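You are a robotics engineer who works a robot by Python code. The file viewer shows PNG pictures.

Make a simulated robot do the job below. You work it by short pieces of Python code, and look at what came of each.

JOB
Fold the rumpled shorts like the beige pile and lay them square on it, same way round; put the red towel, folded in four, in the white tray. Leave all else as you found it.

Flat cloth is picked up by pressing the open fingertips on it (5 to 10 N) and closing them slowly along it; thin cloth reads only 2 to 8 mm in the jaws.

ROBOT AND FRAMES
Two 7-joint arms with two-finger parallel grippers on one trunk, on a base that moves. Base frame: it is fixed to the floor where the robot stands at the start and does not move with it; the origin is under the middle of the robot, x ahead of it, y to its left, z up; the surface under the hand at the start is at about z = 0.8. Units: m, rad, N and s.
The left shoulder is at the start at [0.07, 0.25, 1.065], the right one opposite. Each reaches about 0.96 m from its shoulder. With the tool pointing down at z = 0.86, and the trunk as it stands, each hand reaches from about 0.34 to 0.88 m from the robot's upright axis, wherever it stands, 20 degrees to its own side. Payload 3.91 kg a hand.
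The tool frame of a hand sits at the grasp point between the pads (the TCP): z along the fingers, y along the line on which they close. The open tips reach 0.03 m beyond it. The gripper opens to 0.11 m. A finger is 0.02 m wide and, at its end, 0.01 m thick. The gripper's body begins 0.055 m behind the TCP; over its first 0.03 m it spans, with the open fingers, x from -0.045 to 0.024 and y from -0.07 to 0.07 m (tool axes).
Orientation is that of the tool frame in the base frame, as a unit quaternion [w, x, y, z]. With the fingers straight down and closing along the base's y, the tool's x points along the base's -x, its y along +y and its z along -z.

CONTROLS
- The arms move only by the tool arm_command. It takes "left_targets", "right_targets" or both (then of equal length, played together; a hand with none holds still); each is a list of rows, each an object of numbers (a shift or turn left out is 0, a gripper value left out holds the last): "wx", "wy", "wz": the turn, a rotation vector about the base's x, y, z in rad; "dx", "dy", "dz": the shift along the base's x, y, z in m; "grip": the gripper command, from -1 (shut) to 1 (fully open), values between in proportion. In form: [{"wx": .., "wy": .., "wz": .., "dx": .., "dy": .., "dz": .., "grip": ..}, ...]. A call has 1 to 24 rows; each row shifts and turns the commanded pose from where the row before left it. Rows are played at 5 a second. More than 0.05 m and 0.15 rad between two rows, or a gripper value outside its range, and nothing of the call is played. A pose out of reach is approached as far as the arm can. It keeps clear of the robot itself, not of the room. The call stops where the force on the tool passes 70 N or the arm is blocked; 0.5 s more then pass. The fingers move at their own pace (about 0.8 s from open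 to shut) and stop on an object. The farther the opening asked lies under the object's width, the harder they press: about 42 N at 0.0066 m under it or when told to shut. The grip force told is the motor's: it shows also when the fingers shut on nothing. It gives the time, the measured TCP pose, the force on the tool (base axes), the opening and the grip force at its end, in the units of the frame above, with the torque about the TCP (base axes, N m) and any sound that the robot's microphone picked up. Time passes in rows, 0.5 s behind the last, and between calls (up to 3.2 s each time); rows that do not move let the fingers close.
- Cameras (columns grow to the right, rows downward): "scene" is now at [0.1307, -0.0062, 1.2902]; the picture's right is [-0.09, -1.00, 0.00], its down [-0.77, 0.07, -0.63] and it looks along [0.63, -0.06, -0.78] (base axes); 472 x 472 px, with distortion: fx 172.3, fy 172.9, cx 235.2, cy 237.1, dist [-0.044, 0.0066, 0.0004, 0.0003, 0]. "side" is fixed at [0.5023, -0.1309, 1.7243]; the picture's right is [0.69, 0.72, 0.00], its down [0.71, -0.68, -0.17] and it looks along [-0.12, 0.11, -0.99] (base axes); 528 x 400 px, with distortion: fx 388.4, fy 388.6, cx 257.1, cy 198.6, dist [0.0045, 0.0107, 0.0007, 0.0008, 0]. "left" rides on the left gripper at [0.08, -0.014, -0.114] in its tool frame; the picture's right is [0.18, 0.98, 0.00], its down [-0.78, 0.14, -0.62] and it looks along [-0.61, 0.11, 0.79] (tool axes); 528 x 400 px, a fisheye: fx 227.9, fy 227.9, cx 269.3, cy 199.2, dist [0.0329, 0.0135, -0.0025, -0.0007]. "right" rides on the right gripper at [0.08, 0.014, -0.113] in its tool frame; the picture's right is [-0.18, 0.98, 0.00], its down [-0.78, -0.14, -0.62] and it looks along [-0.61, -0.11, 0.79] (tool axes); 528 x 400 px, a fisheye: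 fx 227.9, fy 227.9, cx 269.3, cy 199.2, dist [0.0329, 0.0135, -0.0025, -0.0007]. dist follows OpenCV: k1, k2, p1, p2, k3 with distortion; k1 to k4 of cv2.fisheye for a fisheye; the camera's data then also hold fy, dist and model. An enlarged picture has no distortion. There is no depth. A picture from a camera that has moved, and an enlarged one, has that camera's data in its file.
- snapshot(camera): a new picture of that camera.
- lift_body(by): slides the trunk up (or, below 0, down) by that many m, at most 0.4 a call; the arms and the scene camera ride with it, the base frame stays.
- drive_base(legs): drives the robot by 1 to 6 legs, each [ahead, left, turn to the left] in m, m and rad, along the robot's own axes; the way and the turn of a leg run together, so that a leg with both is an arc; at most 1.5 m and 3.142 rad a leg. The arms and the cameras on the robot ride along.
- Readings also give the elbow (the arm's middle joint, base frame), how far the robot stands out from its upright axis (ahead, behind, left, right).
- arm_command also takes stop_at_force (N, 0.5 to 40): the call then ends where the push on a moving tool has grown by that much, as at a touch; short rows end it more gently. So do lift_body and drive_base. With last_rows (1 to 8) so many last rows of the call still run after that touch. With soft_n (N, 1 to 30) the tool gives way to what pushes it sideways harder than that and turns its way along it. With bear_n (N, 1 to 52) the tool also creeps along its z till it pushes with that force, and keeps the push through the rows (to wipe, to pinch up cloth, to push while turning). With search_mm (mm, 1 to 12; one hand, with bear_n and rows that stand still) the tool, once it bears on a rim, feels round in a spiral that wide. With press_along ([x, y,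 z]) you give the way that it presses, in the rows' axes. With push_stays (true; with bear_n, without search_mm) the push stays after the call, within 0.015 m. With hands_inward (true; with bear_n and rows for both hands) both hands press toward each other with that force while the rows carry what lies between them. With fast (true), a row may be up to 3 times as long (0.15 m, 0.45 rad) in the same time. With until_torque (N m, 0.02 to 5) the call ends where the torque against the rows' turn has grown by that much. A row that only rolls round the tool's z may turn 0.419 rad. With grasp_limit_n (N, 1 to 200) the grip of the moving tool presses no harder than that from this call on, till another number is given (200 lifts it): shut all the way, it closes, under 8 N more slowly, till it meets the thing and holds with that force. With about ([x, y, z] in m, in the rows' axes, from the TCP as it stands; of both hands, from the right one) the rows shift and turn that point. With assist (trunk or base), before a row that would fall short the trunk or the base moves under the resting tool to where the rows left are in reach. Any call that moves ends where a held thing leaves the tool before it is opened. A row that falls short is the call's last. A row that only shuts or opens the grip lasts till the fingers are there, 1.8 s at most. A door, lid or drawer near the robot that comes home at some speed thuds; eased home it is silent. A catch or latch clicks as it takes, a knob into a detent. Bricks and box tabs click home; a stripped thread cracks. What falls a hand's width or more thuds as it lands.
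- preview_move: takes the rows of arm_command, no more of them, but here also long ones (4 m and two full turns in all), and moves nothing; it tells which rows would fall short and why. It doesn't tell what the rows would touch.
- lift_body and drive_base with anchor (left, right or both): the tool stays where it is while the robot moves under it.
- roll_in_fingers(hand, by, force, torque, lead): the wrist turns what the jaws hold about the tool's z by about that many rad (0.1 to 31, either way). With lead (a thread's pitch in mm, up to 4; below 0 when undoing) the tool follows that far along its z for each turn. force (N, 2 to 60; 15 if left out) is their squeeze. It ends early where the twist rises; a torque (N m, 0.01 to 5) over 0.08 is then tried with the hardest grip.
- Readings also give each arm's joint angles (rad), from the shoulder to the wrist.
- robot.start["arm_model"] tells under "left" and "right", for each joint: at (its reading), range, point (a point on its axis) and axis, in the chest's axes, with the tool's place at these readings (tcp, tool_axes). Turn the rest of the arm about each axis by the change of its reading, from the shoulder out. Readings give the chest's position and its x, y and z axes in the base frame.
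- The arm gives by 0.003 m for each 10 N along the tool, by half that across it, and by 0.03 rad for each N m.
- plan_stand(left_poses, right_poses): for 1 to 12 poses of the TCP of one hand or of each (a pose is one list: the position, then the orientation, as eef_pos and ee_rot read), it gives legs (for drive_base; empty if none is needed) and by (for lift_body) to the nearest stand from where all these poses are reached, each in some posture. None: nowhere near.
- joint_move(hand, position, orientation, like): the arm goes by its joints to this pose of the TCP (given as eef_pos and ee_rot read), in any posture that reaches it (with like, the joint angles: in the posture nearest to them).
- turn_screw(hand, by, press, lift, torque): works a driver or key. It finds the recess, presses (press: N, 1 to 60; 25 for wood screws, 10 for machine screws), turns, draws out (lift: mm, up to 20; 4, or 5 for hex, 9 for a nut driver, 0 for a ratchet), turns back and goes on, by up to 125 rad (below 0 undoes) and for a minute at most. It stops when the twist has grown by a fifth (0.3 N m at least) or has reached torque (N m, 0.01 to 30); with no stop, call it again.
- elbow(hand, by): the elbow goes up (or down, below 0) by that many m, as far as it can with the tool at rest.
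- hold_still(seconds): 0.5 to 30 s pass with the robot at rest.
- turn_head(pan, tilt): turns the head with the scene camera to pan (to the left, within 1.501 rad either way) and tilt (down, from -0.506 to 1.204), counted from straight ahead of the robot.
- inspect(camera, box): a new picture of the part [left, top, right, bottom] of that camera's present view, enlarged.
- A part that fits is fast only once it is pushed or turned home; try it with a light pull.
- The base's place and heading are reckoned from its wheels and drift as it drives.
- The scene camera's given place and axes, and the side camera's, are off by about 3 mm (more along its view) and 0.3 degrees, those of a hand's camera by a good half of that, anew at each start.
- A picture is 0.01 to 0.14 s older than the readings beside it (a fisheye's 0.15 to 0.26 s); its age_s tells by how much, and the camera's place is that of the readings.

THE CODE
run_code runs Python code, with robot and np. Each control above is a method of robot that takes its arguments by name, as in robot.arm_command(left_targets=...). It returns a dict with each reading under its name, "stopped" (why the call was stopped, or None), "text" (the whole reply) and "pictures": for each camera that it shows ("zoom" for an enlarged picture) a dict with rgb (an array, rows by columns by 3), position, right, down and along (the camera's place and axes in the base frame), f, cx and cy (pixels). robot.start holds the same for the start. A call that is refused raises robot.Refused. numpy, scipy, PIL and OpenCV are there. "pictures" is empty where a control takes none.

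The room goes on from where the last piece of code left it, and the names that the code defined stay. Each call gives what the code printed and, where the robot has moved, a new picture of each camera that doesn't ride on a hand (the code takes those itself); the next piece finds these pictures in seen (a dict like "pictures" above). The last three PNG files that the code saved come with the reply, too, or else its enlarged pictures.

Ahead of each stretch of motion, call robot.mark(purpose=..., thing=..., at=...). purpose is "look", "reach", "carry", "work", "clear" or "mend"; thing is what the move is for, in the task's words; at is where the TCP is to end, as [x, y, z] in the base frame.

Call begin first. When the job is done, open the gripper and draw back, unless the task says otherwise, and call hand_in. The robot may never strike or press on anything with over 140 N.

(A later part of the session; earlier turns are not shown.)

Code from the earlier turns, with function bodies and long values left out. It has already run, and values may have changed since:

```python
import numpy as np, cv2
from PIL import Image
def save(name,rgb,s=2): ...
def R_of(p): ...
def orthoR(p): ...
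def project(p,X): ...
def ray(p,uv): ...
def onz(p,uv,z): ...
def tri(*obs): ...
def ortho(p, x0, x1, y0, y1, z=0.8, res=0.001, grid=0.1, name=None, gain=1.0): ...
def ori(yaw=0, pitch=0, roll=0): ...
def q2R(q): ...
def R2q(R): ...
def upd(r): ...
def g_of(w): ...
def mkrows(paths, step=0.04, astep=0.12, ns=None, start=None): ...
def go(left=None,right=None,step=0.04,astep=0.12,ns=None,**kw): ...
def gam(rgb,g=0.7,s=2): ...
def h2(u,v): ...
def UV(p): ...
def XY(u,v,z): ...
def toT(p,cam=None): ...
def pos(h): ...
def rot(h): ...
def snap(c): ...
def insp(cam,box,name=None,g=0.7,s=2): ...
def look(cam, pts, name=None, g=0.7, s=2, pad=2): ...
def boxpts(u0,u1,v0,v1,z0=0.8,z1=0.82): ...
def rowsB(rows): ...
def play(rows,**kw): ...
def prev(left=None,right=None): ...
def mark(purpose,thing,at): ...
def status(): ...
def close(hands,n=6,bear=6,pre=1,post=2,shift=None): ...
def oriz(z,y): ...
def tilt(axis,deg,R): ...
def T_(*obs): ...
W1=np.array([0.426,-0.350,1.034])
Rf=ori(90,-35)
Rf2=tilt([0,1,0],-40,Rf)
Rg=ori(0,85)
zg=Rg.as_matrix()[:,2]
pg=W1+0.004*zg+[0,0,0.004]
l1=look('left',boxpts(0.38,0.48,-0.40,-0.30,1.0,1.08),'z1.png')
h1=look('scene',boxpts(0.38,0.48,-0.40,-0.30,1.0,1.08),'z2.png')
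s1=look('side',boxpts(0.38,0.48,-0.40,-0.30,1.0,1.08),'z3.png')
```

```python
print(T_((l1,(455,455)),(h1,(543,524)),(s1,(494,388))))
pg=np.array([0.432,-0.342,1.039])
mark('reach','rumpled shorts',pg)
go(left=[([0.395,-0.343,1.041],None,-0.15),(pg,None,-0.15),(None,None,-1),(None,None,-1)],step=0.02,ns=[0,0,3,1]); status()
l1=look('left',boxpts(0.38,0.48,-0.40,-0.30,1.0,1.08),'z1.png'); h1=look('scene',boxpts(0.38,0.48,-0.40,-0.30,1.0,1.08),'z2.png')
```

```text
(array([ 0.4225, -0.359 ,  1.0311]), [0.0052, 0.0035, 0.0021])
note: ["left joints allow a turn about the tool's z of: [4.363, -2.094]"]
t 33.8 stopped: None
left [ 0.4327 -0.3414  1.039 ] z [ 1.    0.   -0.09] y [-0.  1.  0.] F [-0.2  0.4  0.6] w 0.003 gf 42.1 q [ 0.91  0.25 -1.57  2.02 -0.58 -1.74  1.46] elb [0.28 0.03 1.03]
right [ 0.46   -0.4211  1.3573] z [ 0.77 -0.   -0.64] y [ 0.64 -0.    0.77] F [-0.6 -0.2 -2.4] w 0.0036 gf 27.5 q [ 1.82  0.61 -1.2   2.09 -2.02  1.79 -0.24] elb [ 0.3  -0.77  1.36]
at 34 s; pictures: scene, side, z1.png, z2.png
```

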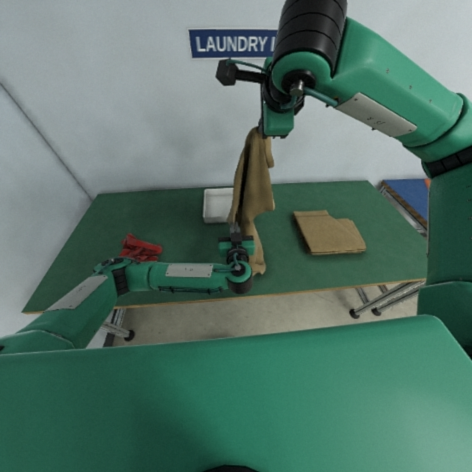

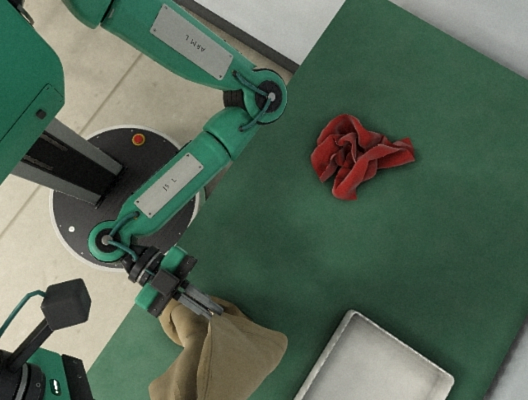

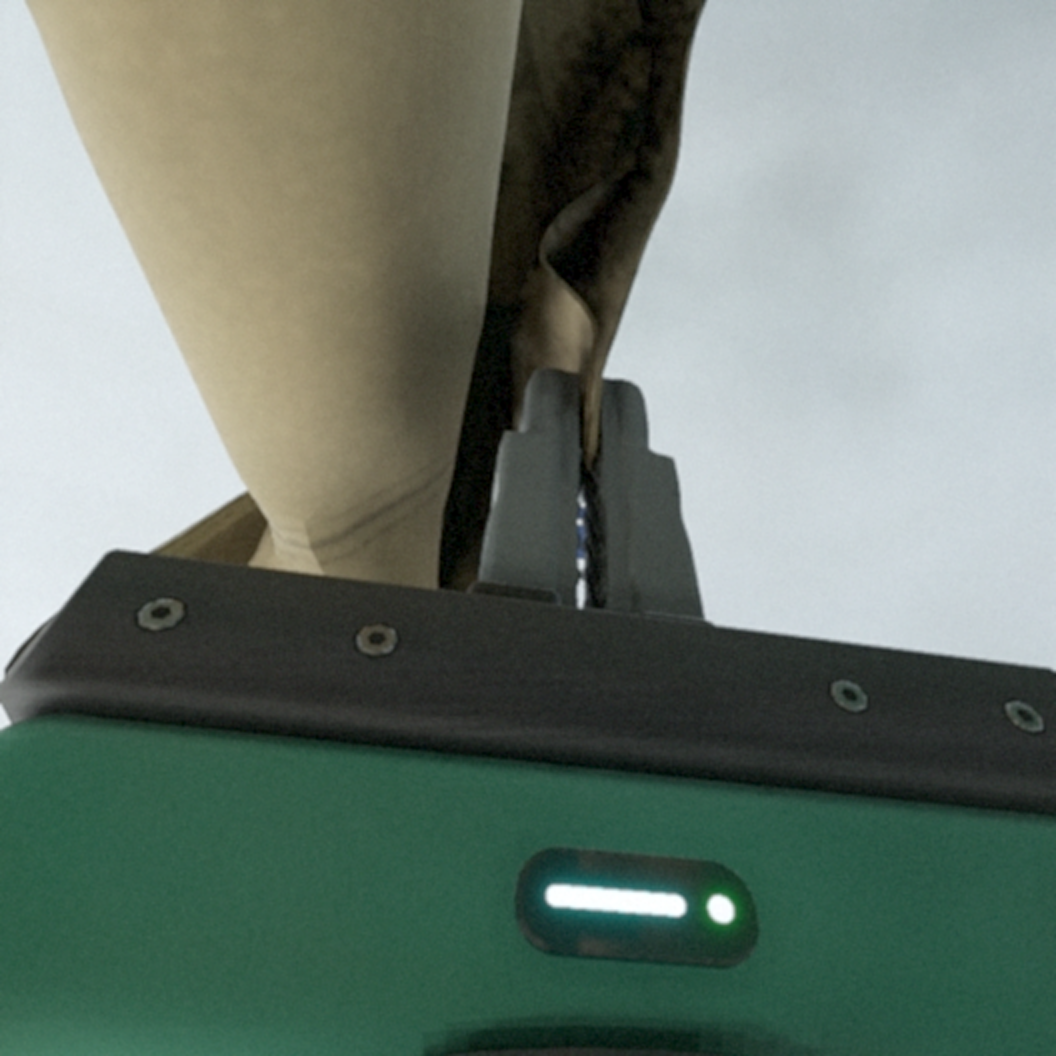

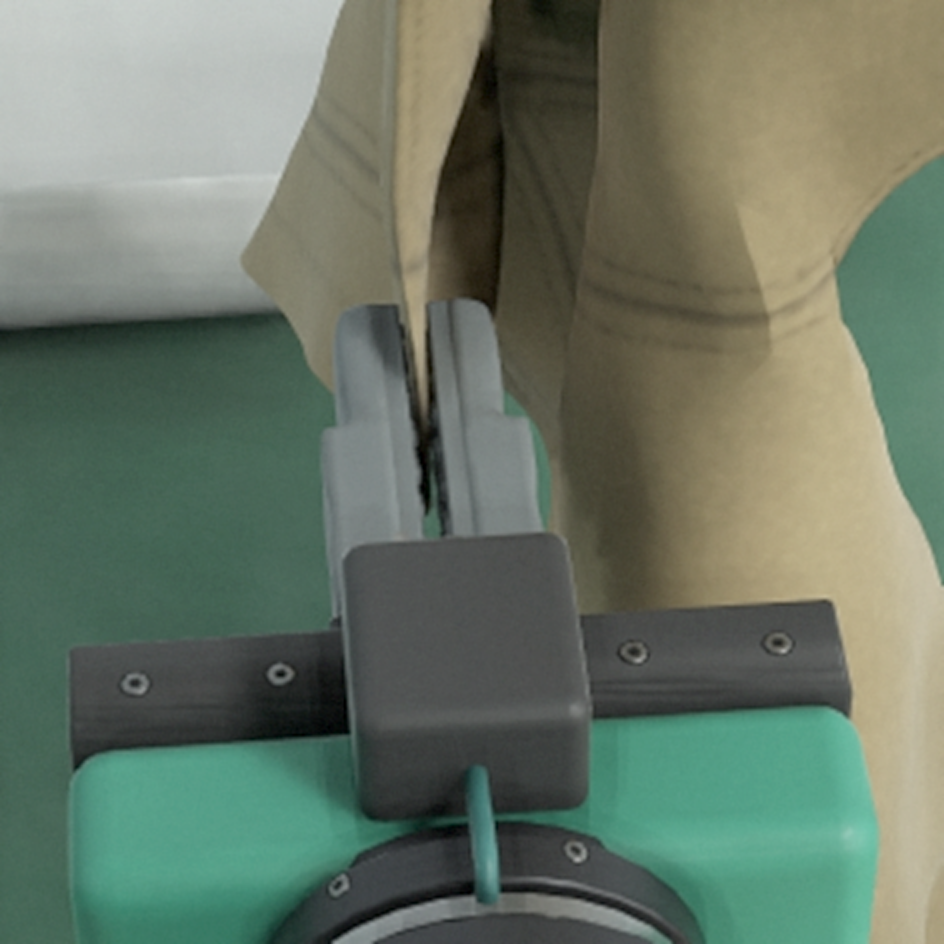

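```python
Lp=[([0.42,-0.32,1.12],ori(0,70),None),([0.41,-0.31,1.22],ori(5,45),None),([0.41,-0.31,1.23],ori(5,43),None),([0.52,-0.27,1.40],ori(45,20),None)]
Rp=[([0.58,-0.43,1.31],tilt([0,1,0],-42,ori(-90)),None),([0.655,-0.45,1.19],tilt([0,1,0],-30,ori(-90)),None),([0.655,-0.455,1.19],None,0.0),([0.56,-0.62,1.20],tilt([0,1,0],-40,ori(-90)),0.0)]
prev(left=Lp,right=Rp)
for yaw,pit in [(45,30),(30,35),(45,40)]:
    Lp[3]=([0.52,-0.27,1.40],ori(yaw,pit),None); print(yaw,pit); prev(left=Lp,right=Rp)
```

```text
preview: every row is in reach
45 30
preview: every row is in reach
30 35
preview: every row is in reach
45 40
preview: every row is in reach
at 34 s; pictures: scene, side
```

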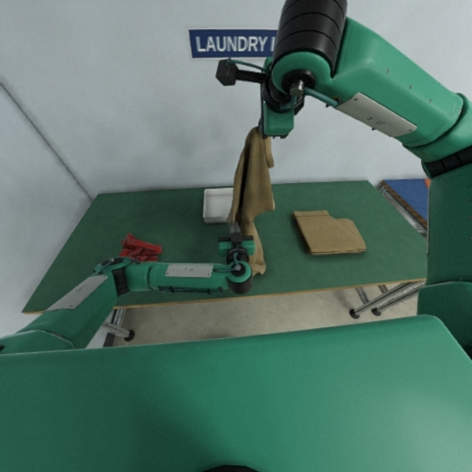

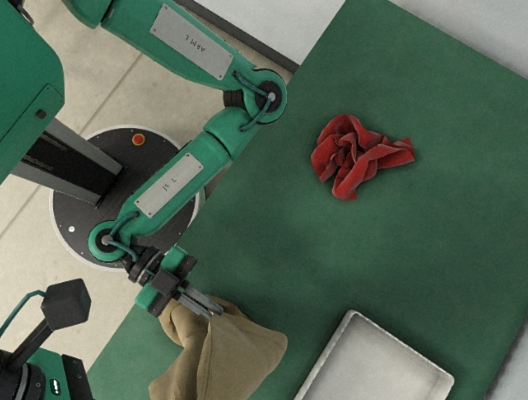

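```python
Lp[3]=([0.52,-0.27,1.40],ori(45,20),None)
mark('work','rumpled shorts',[0.52,-0.27,1.40])
go(left=Lp[:3],right=Rp[:3],step=0.035,ns=[0,0,3]); status()
go(left=Lp[3:],right=Rp[3:],step=0.03); status()
hz=look('scene',boxpts(0.38,0.6,-0.5,-0.10,0.8,1.40),'z2.png',g=0.7)
```

```text
note: ["left joints allow a turn about the tool's z of: [4.887, -1.222]", "right joints allow a turn about the tool's z of: [4.189, -2.443]"]
t 39.0 stopped: None
left [ 0.4099 -0.3094  1.2307] z [ 0.68  0.06 -0.73] y [-0.09  1.   -0.  ] F [-0.3  0.2 -1.6] w 0.003 gf 42.4 q [ 1.98  0.3  -1.64  2.1   1.22 -1.65  1.88] elb [0.33 0.04 1.42]
right [ 0.6544 -0.4539  1.1896] z [ 0.5  -0.   -0.87] y [ 0.87 -0.    0.5 ] F [-0.2 -0.4 -0.3] w 0.0552 gf 0.1 q [ 1.57  0.52 -1.34  1.48 -2.02  1.49 -0.65] elb [ 0.33 -0.74  1.27]
note: ["left joints allow a turn about the tool's z of: [4.712, -1.222]", "right joints allow a turn about the tool's z of: [4.363, -2.269]"]
t 41.2 stopped: None
left [ 0.5203 -0.2711  1.4001] z [ 0.25  0.24 -0.94] y [-0.71  0.71 -0.  ] F [-0.5 -0.8 -2.5] w 0.003 gf 42.2 q [ 2.24  0.18 -1.73  1.27  1.86 -1.83  1.8 ] elb [ 0.28 -0.    1.51]
right [ 0.5596 -0.6203  1.2001] z [ 0.64 -0.   -0.77] y [0.77 0.01 0.64] F [-0.3 -0.  -0.3] w 0.0552 gf 0.1 q [ 1.52  1.03 -1.27  1.93 -2.05  1.37 -0.68] elb [ 0.19 -0.89  1.26]
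at 41 s; pictures: scene, side, z2.png
```

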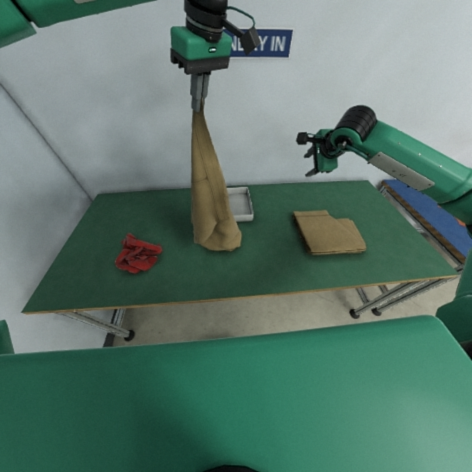

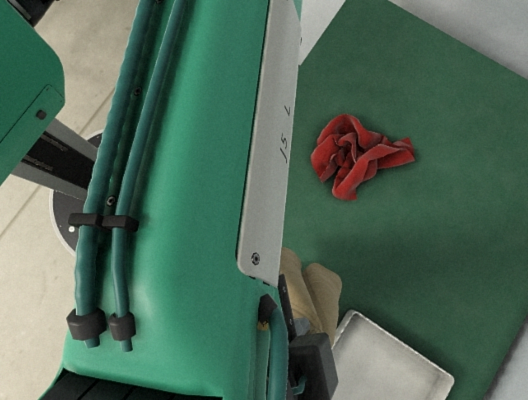

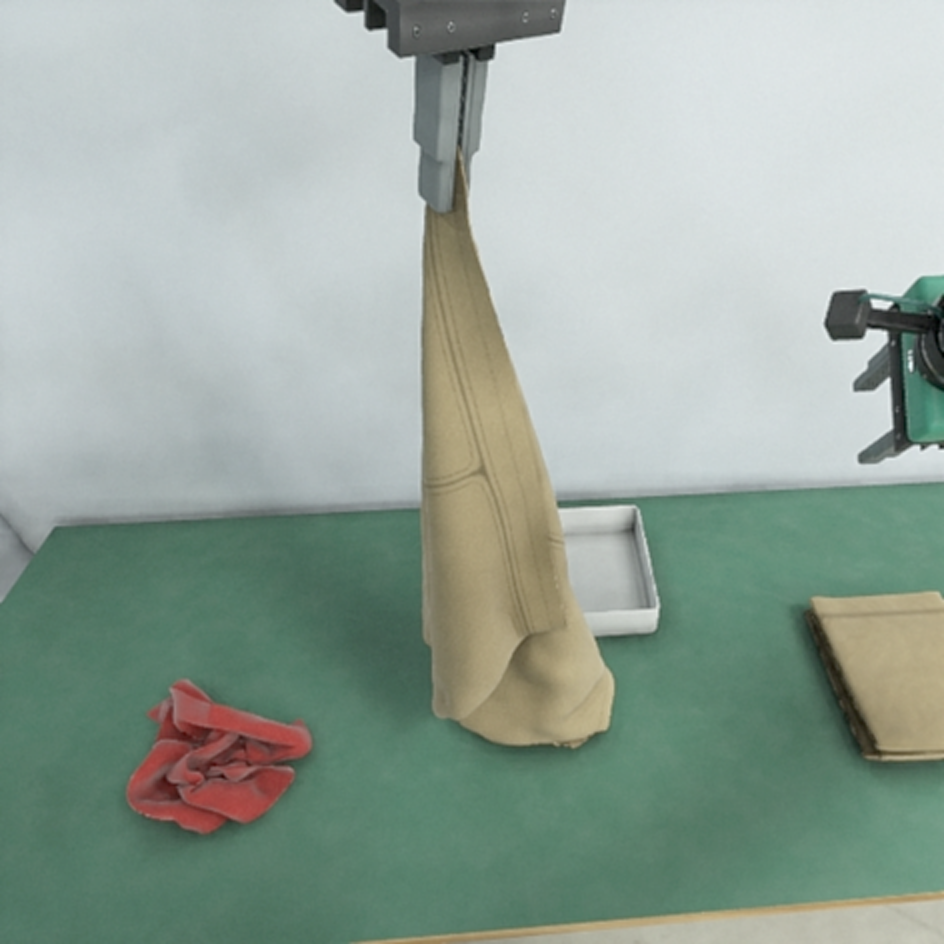

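```python
h1=insp('scene',[188,195,248,255],'z1.png')
pl=snap('left'); pr=snap('right'); Image.fromarray(np.vstack([gam(pl['rgb'],0.8,1.6),gam(pr['rgb'],0.8,1.6)])).save('z3.png')
g=onz(h1,h2(640,480),1.02)[0]; print(g, project(pl,g), project(pr,g))
l1=look('left',boxpts(0.42,0.58,-0.36,-0.2,0.95,1.05),'z2.png')
```

```text
[ 0.46919278 -0.32625213  1.02      ] [289.40057524 -18.70492329] [ 28.44665749 -67.07904535]
at 46 s; pictures: z1.png, z3.png, z2.png
```

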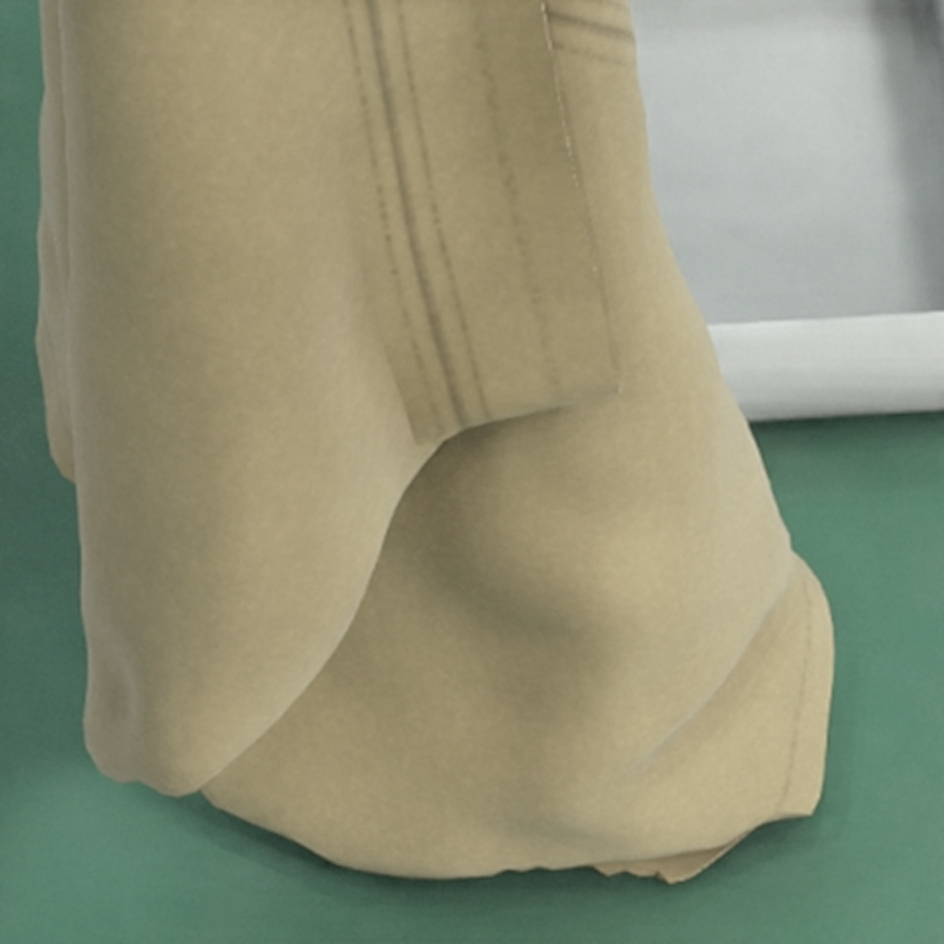

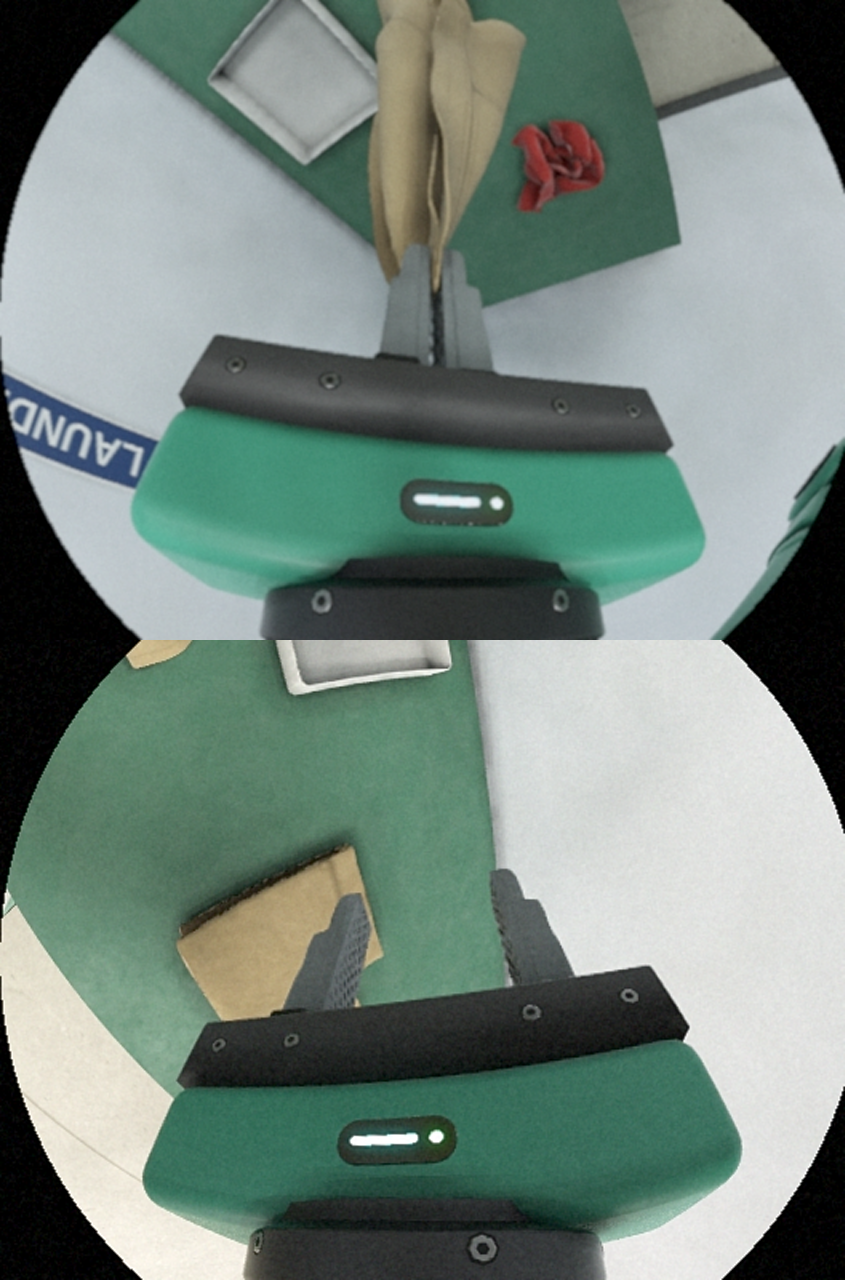

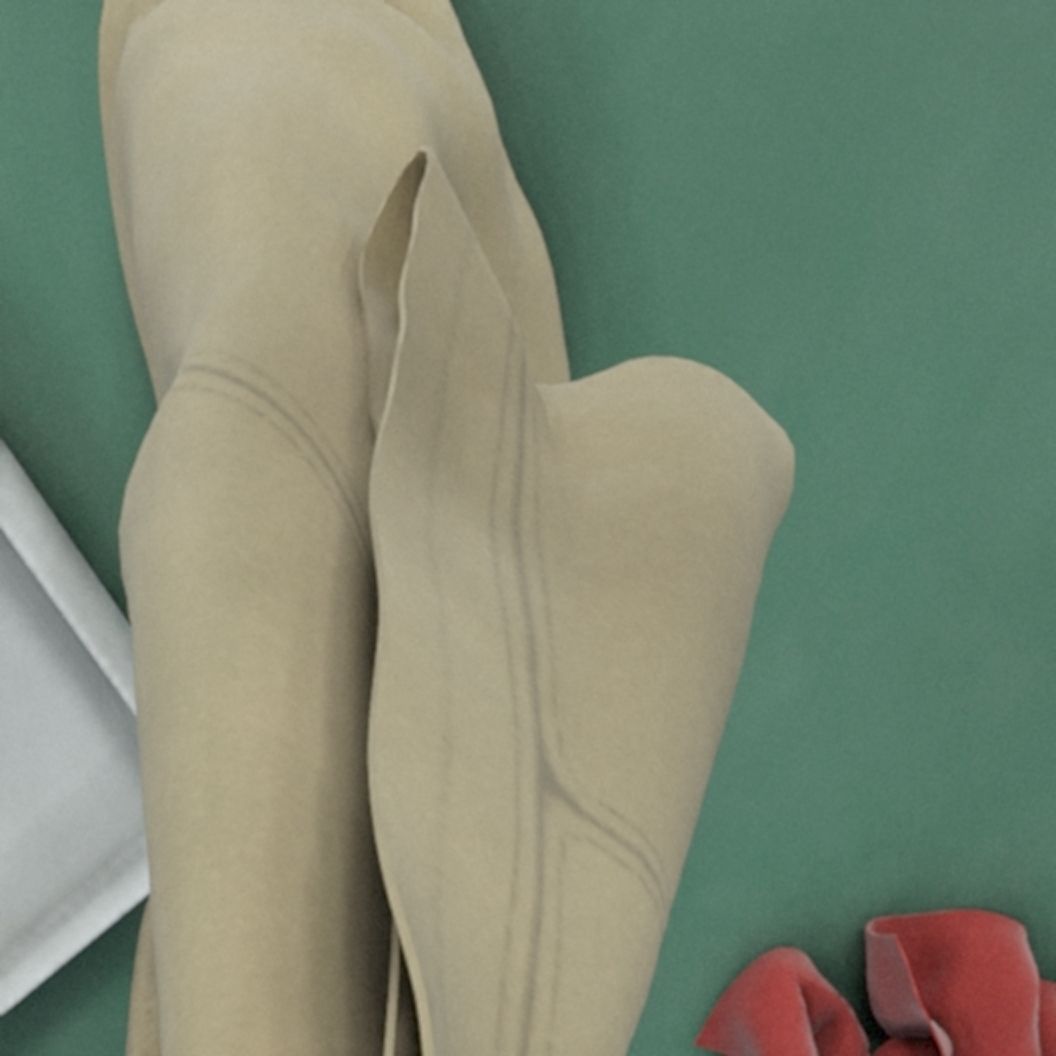

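```python
W2,e=T_((h1,(620,391)),(l1,(424,149)));print(W2,e)
W2b,e=T_((h1,(460,427)),(l1,(518,325)));print(W2b,e, np.linalg.norm(W2b-W2))
print('T junction',T_((hz,(483,472)),(l1,(545,788))))
print('center seam right',T_((h1,(632,40)),(l1,(182,372))))
tip=pos('left')+0.03*rot('left').as_matrix()[:,2]; print(tip, np.linalg.norm(pos('left')-W2))
```

```text
[ 0.5016 -0.3217  1.0178] [0.0017, 0.0017]
[ 0.4992 -0.2834  1.011 ] [0.0003, 0.0003] 0.03897293932974523
T junction (array([ 0.5043, -0.2645,  1.1992]), [0.0042, 0.0042])
center seam right (array([ 0.5539, -0.3307,  1.0825]), [0.001, 0.001])
[ 0.52766671 -0.26385102  1.37192691] 0.38609220598211635
at 46 s; pictures: none, as the robot has not moved
```

```python
Rg=ori(-90,-105); zg=Rg.as_matrix()[:,2]; print(Rg.as_matrix().round(2))
pg=np.array([0.498,-0.323,1.030])
path=[(pg-0.14*zg+[0,0,0.04],ori(-90,-90),-0.15),(pg-0.06*zg,Rg,-0.15)]
if prev(right=path+[(pg,Rg,None)]):
    mark('reach','rumpled shorts',pg)
    go(right=path,step=[0.04,0.025],astep=0.14); status()
    B=boxpts(0.46,0.55,-0.38,-0.27,0.99,1.07)
    r1=look('right',B,'z1.png'); h1=look('scene',B,'z2.png')
```

```text
[[ 0.    1.   -0.  ]
 [-0.26  0.    0.97]
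 [ 0.97  0.    0.26]]
preview: every row is in reach
note: ["right joints allow a turn about the tool's z of: [5.585, -1.571]"]
t 52.4 stopped: None
left [ 0.5206 -0.2706  1.3997] z [ 0.25  0.24 -0.94] y [-0.7   0.71 -0.  ] F [-0.2 -0.5 -2.7] w 0.003 gf 41.9 q [ 2.24  0.18 -1.73  1.27  1.86 -1.83  1.8 ] elb [ 0.29 -0.    1.51]
right [ 0.4983 -0.3801  1.0147] z [-0.    0.97  0.26] y [ 1.  0. -0.] F [ 0.  -0.4 -0.3] w 0.0468 gf 0.0 q [ 0.6   0.57 -0.82  1.46 -0.46  1.01 -1.75] elb [ 0.18 -0.76  0.99]
at 53 s; pictures: scene, side, z1.png, z2.png
```

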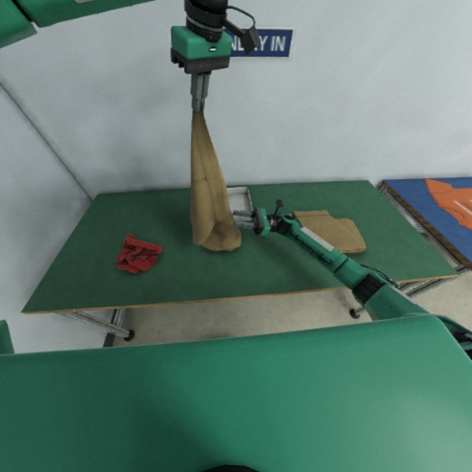

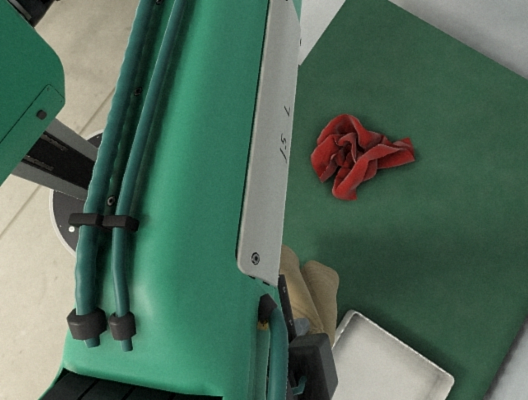

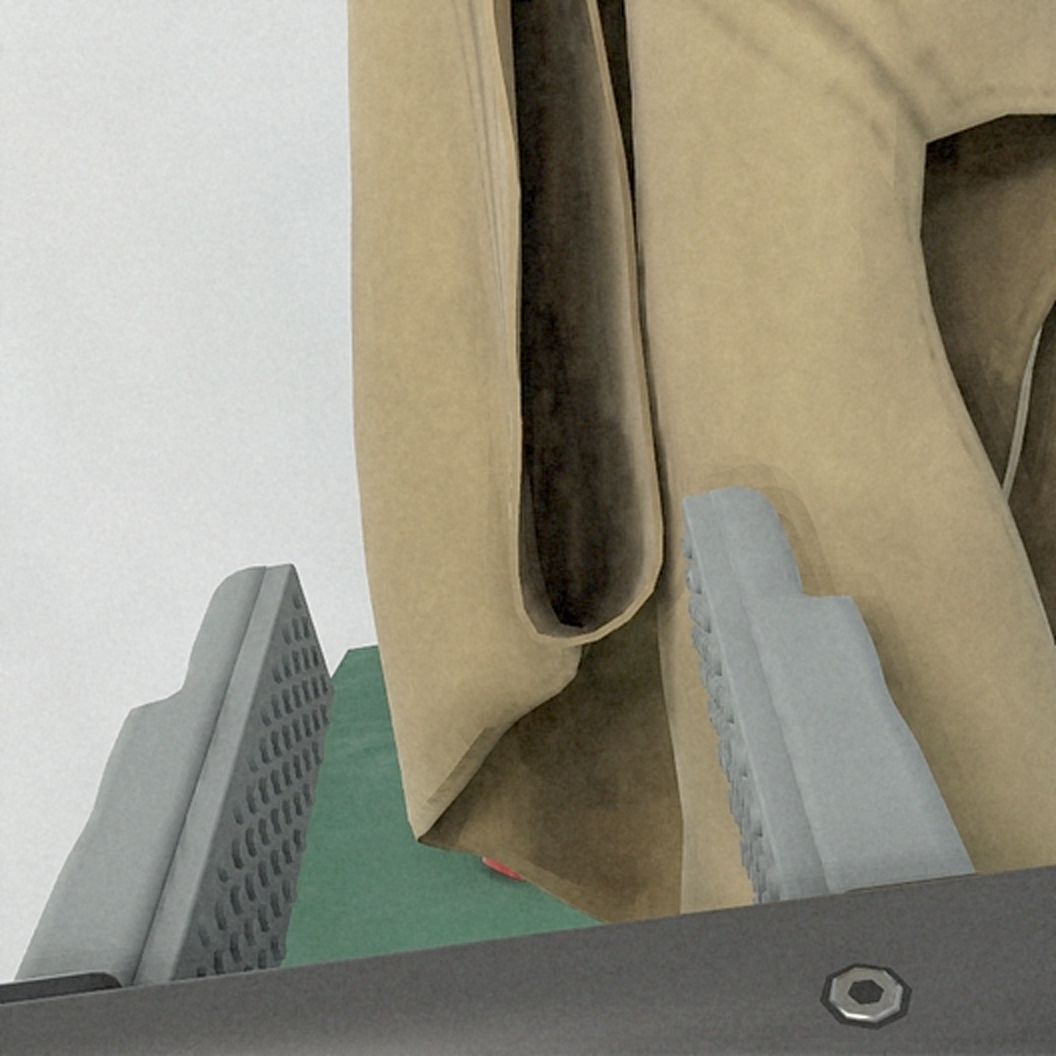

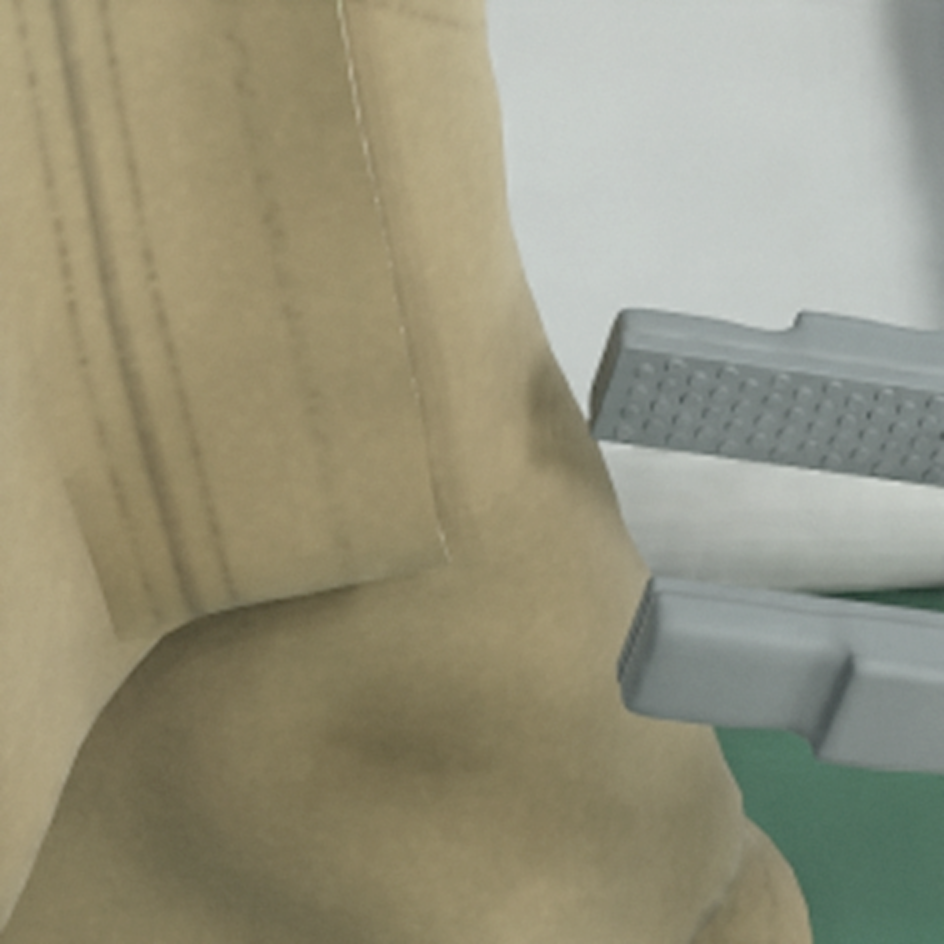

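```python
X,e=T_((r1,(548,637)),(h1,(449,562)));print(X,e)
def onv(p,uv,v):
    r=ray(p,uv); t=(v-p['position'][1])/r[:,1]; return p['position']+r*t[:,None]
print(onv(r1,[h2(520,560),h2(662,560),h2(655,430),h2(520,430),h2(580,640)],X[1]))
print('far finger tip inner',onv(r1,[h2(685,497)],-0.352),'near',onv(r1,[h2(292,565)],-0.352))
```

```text
[ 0.5015 -0.3223  1.0122] [0.0023, 0.0023]
[[ 0.49769938 -0.3223      1.02291158]
 [ 0.5186633  -0.3223      1.01944356]
 [ 0.52006253 -0.3223      1.0382444 ]
 [ 0.50092037 -0.3223      1.04150852]
 [ 0.50470327 -0.3223      1.00921552]]
far finger tip inner [[ 0.52146973 -0.352       1.0334494 ]] near [[ 0.47110807 -0.352       1.03321003]]
at 53 s; pictures: none, as the robot has not moved
```

```python
pg=np.array([0.505,-0.321,1.027])
mark('reach','rumpled shorts',pg)
go(right=[([0.505,-0.358,1.018],None,-0.15),(pg,None,-0.15),(pg+[-0.004,0,0],None,-1),(None,None,-1)],step=0.02,ns=[0,0,3,1]); status()
r1=look('right',B,'z1.png'); h1=look('scene',B,'z2.png')
```

```text
note: ["right joints allow a turn about the tool's z of: [5.76, -1.571]"]
t 55.0 stopped: None
left [ 0.5206 -0.2706  1.3998] z [ 0.25  0.24 -0.94] y [-0.7   0.71 -0.  ] F [-0.5 -0.5 -2.5] w 0.003 gf 41.9 q [ 2.24  0.18 -1.73  1.27  1.86 -1.83  1.8 ] elb [ 0.29 -0.    1.51]
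right [ 0.5008 -0.3212  1.0272] z [0.   0.97 0.26] y [ 1.    0.   -0.01] F [ 0.1 -0.4 -0.1] w 0.003 gf 42.0 q [ 0.65  0.48 -0.87  1.47 -0.48  0.91 -1.74] elb [ 0.2  -0.73  0.98]
at 56 s; pictures: scene, side, z1.png, z2.png
```

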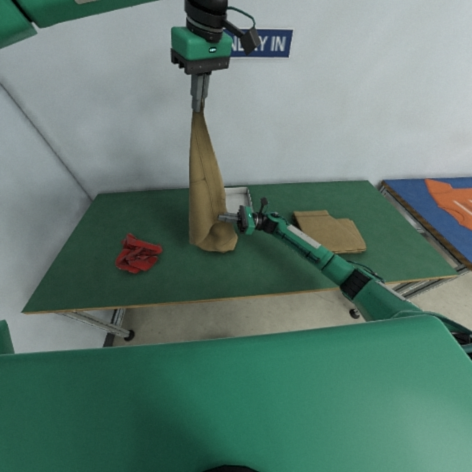

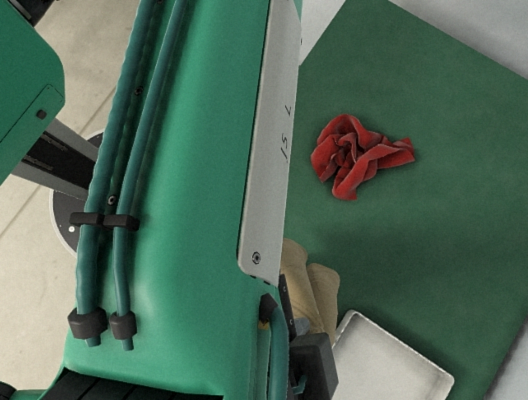

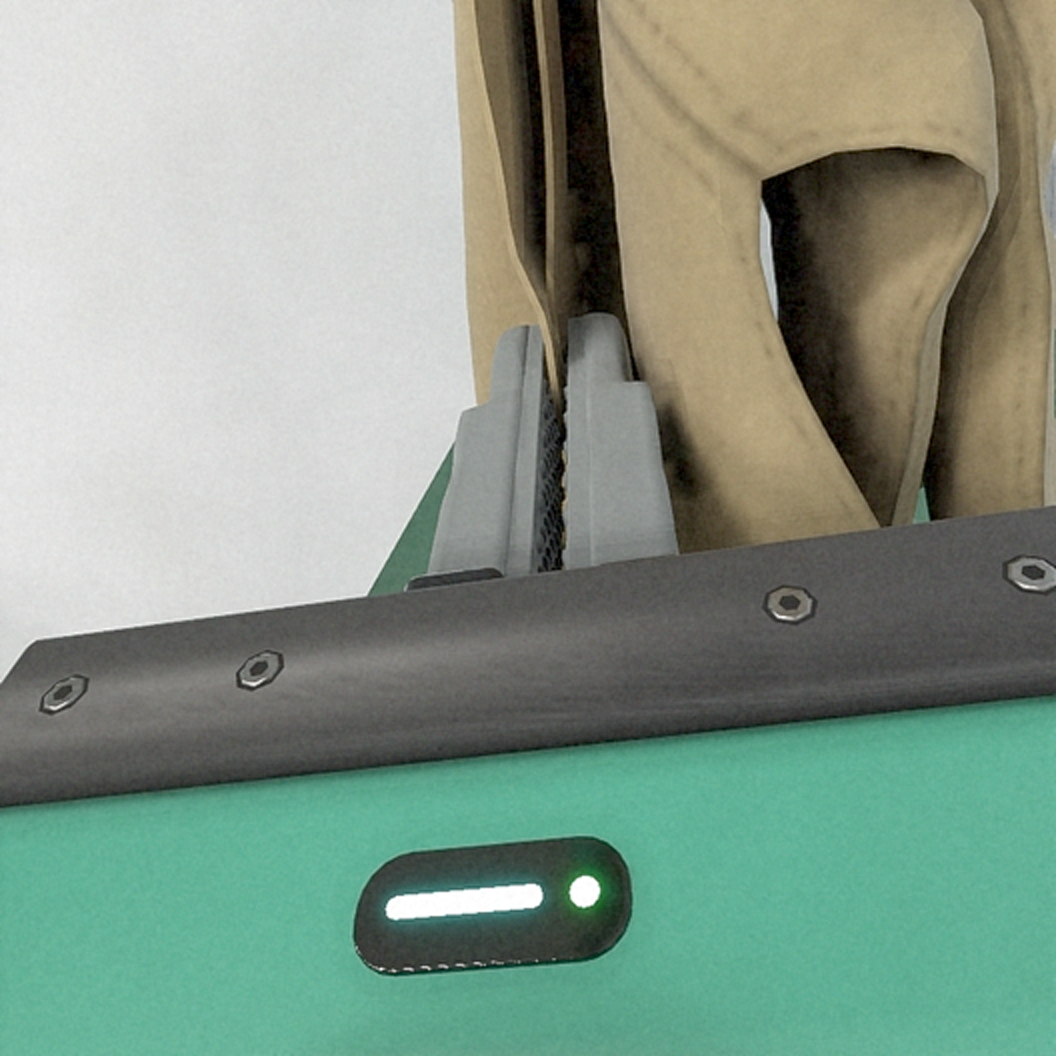

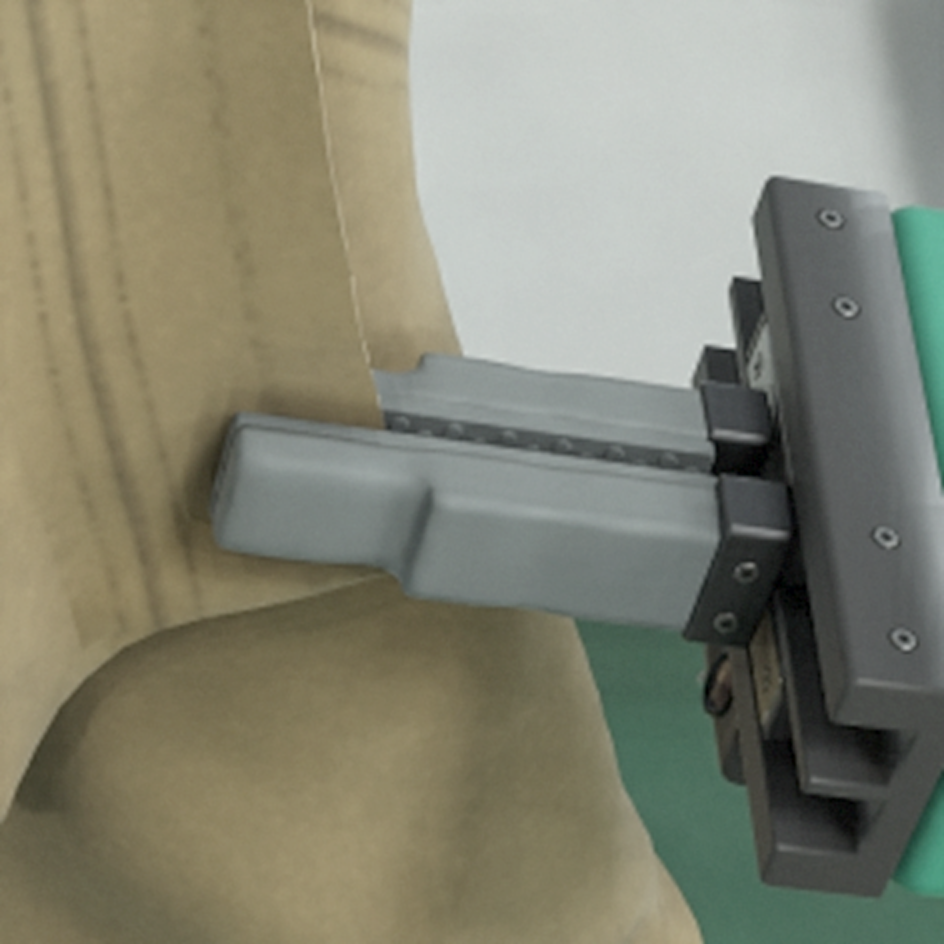

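```python
Lp=[([0.48,-0.22,1.39],ori(65,-10),None),([0.42,-0.178,1.37],ori(90,-45),None)]
Rp=[([0.47,-0.47,1.17],ori(-90,-75),None),([0.42,-0.542,1.37],ori(-90,-35),None)]
ok=prev(left=Lp,right=Rp)
if ok:
    mark('work','rumpled shorts',[0.42,-0.542,1.37])
    go(left=Lp,right=Rp,step=0.03); status()
    hz=look('scene',boxpts(0.38,0.46,-0.68,-0.04,0.8,1.42),'z2.png',g=0.7)
```

```text
preview: every row is in reach
note: ["left joints allow a turn about the tool's z of: [5.934, -0.698]", "right joints allow a turn about the tool's z of: [3.84, -2.618]"]
t 62.6 stopped: None
left [ 0.4208 -0.1779  1.3702] z [-0.   -0.71 -0.71] y [-1.  0.  0.] F [-0.6 -1.4 -2.1] w 0.003 gf 42.2 q [ 2.03  0.88 -1.52  1.82  2.39 -1.22  2.56] elb [0.21 0.24 1.38]
right [ 0.4206 -0.5416  1.3701] z [ 0.    0.57 -0.82] y [ 1. -0.  0.] F [ 0.2  0.6 -1.6] w 0.003 gf 41.9 q [ 1.75  0.97 -1.09  1.75 -0.95  1.66 -0.55] elb [ 0.21 -0.87  1.32]
at 63 s; pictures: scene, side, z2.png
```

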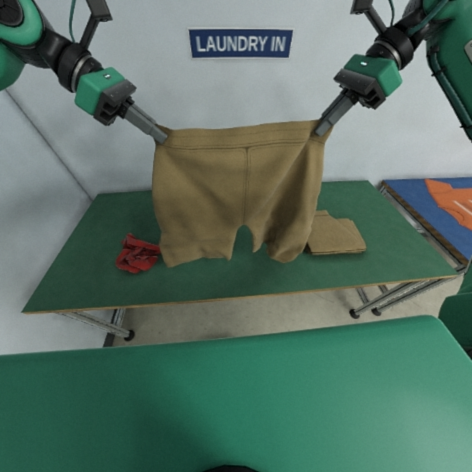

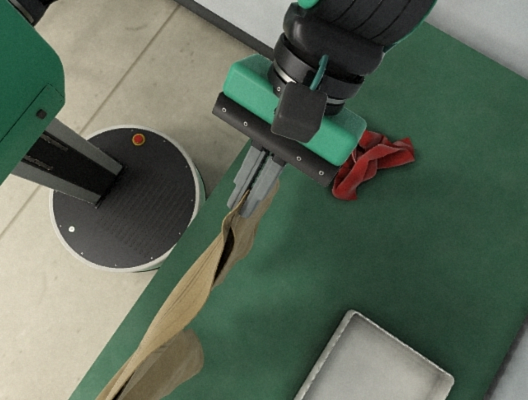

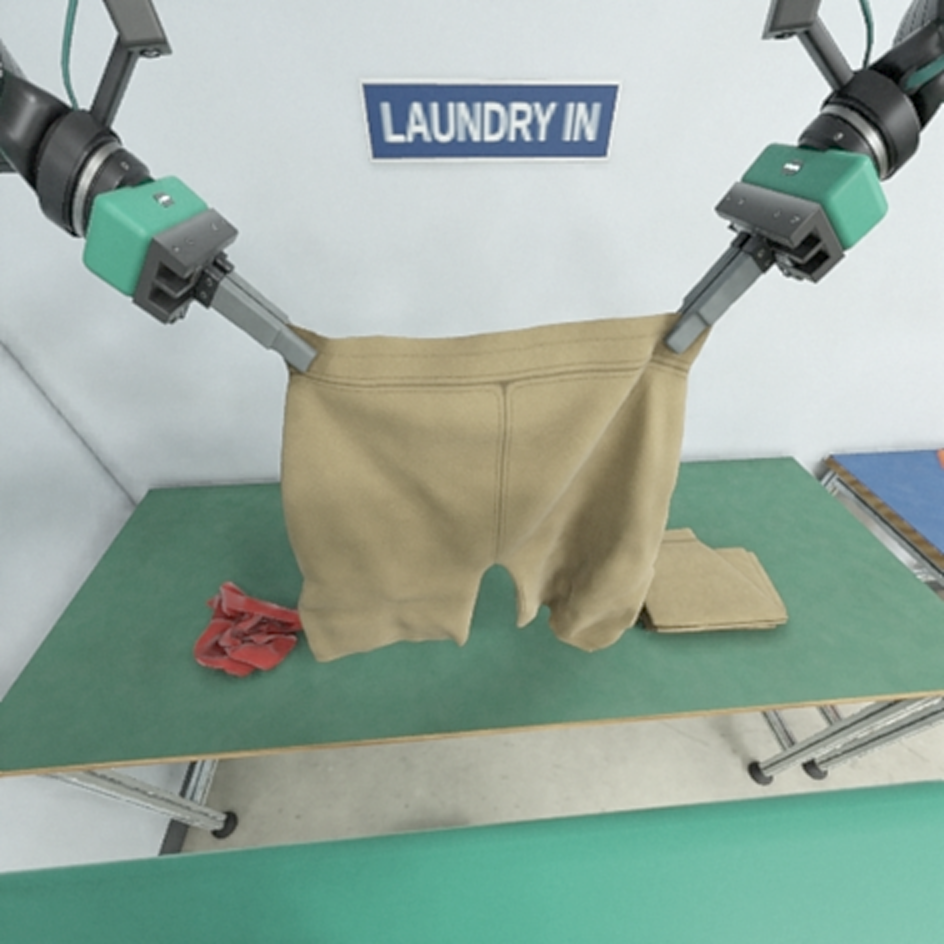

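```python
h1=insp('scene',[225,185,325,275],'z1.png'); h3=insp('scene',[148,190,248,280],'z2.png')
pr=snap('right'); pl=snap('left')
s1=insp('side',[110,315,225,400],'z3.png')
def onu(p,uv,u):
    r=ray(p,uv); t=(u-p['position'][0])/r[:,0]; return p['position']+r*t[:,None]
print(onu(hz,[h2(497,563),h2(322,661),h2(463,645),h2(520,627),h2(590,651),h2(505,335),h2(284,500),h2(672,500)],0.42).round(3))
```

```text
[[ 0.42  -0.374  1.072]
 [ 0.42  -0.059  0.838]
 [ 0.42  -0.319  0.857]
 [ 0.42  -0.422  0.903]
 [ 0.42  -0.571  0.798]
 [ 0.42  -0.37   1.361]
 [ 0.42  -0.124  1.201]
 [ 0.42  -0.595  1.168]]
at 67 s; pictures: z1.png, z2.png, z3.png
```

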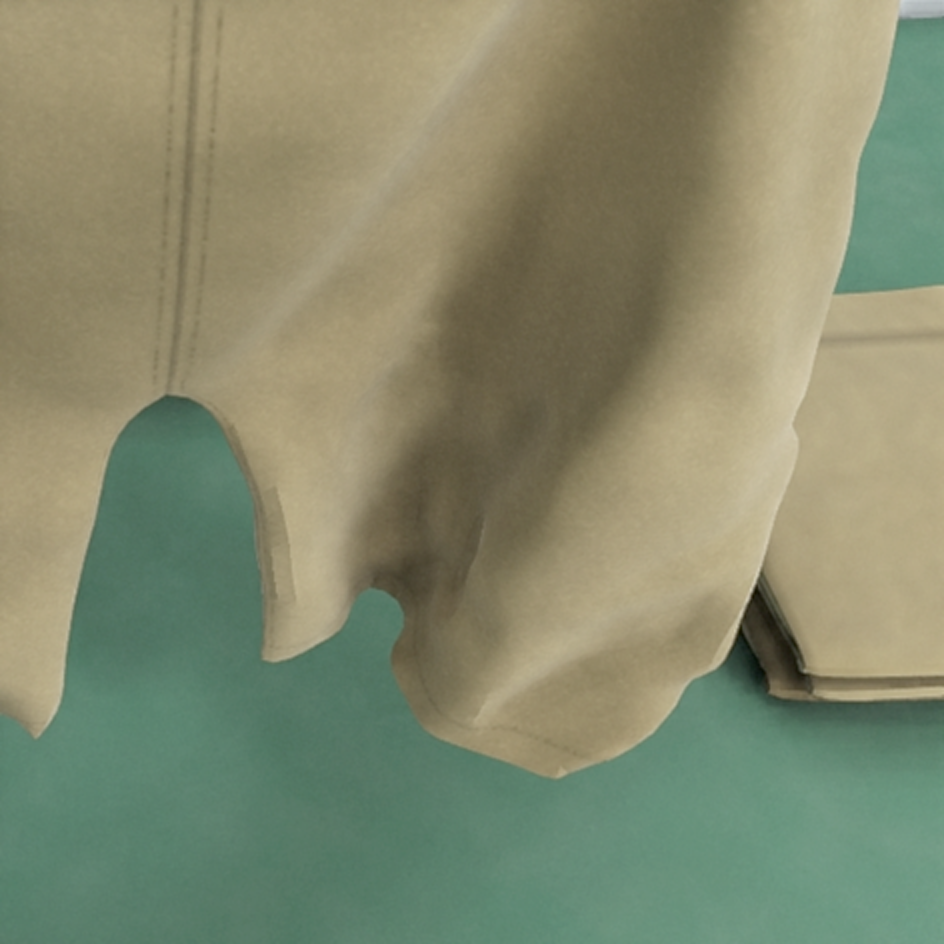

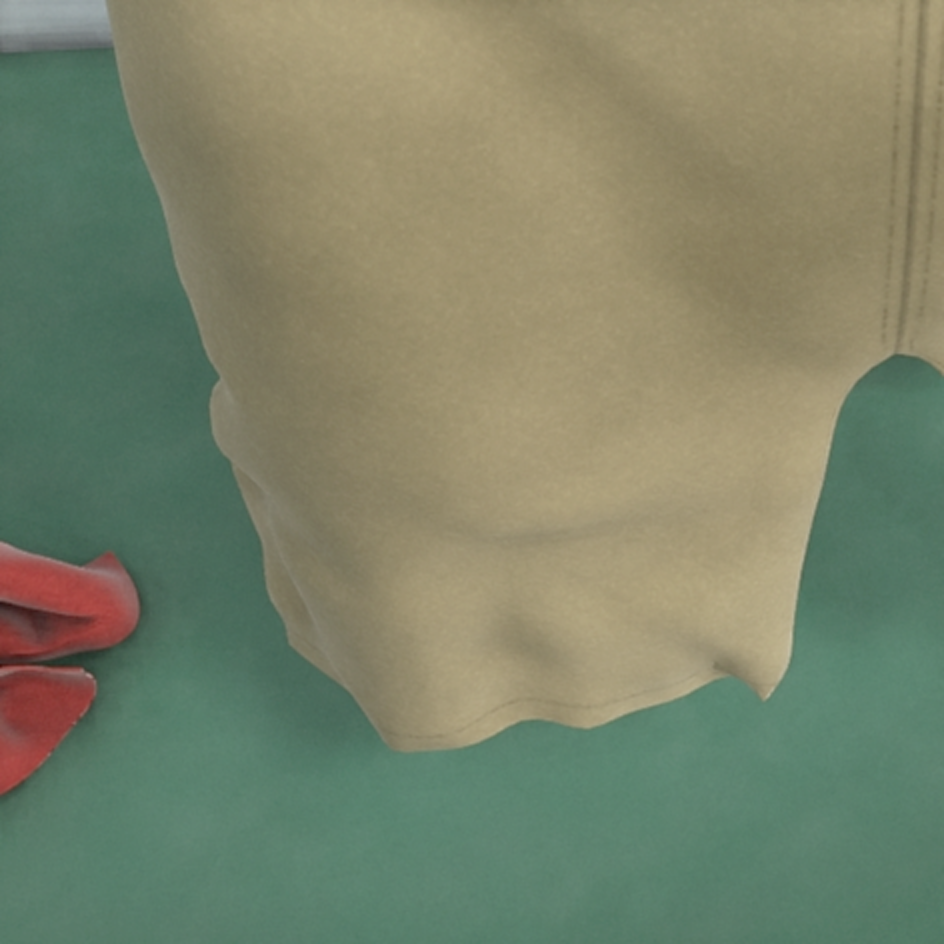

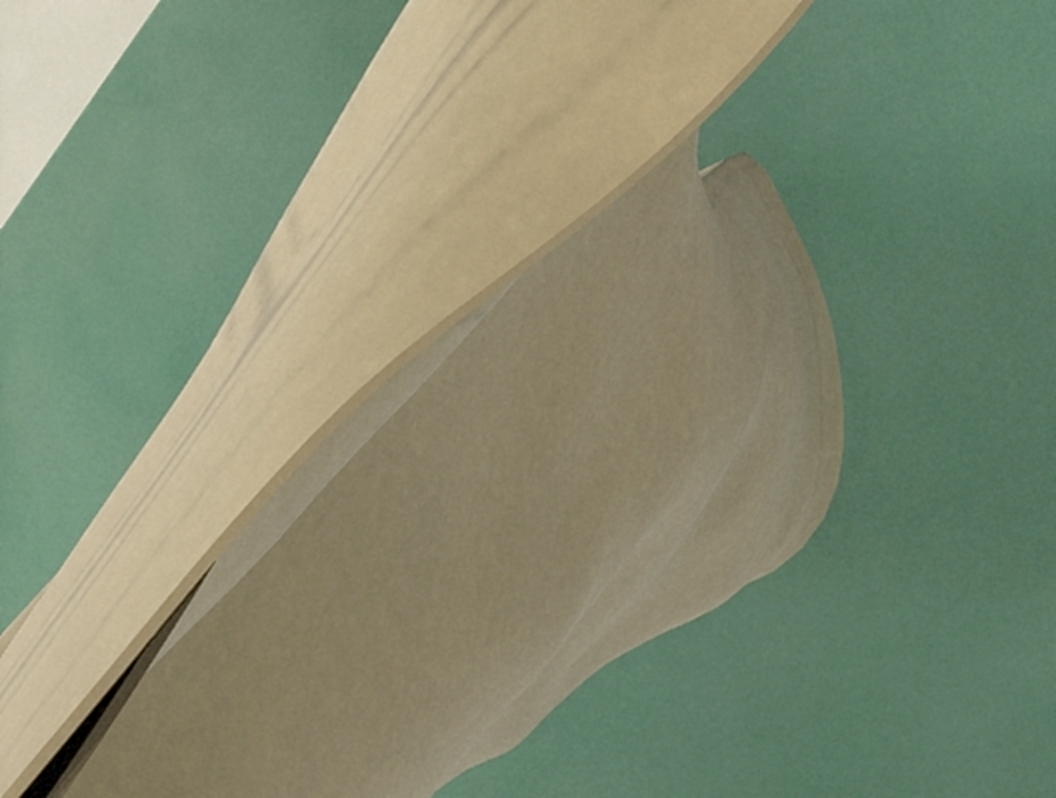

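```python
vl,vr=-0.178,-0.542
for u in(0.19,0.21):
    prev(left=[([u+0.04,vl,1.36],None,None),([u,vl,1.30],None,None)],right=[([u+0.04,vr,1.36],None,None),([u,vr,1.30],None,None)])
```

```text
preview: every row is in reach
preview: every row is in reach
at 69 s; pictures: scene, side
```

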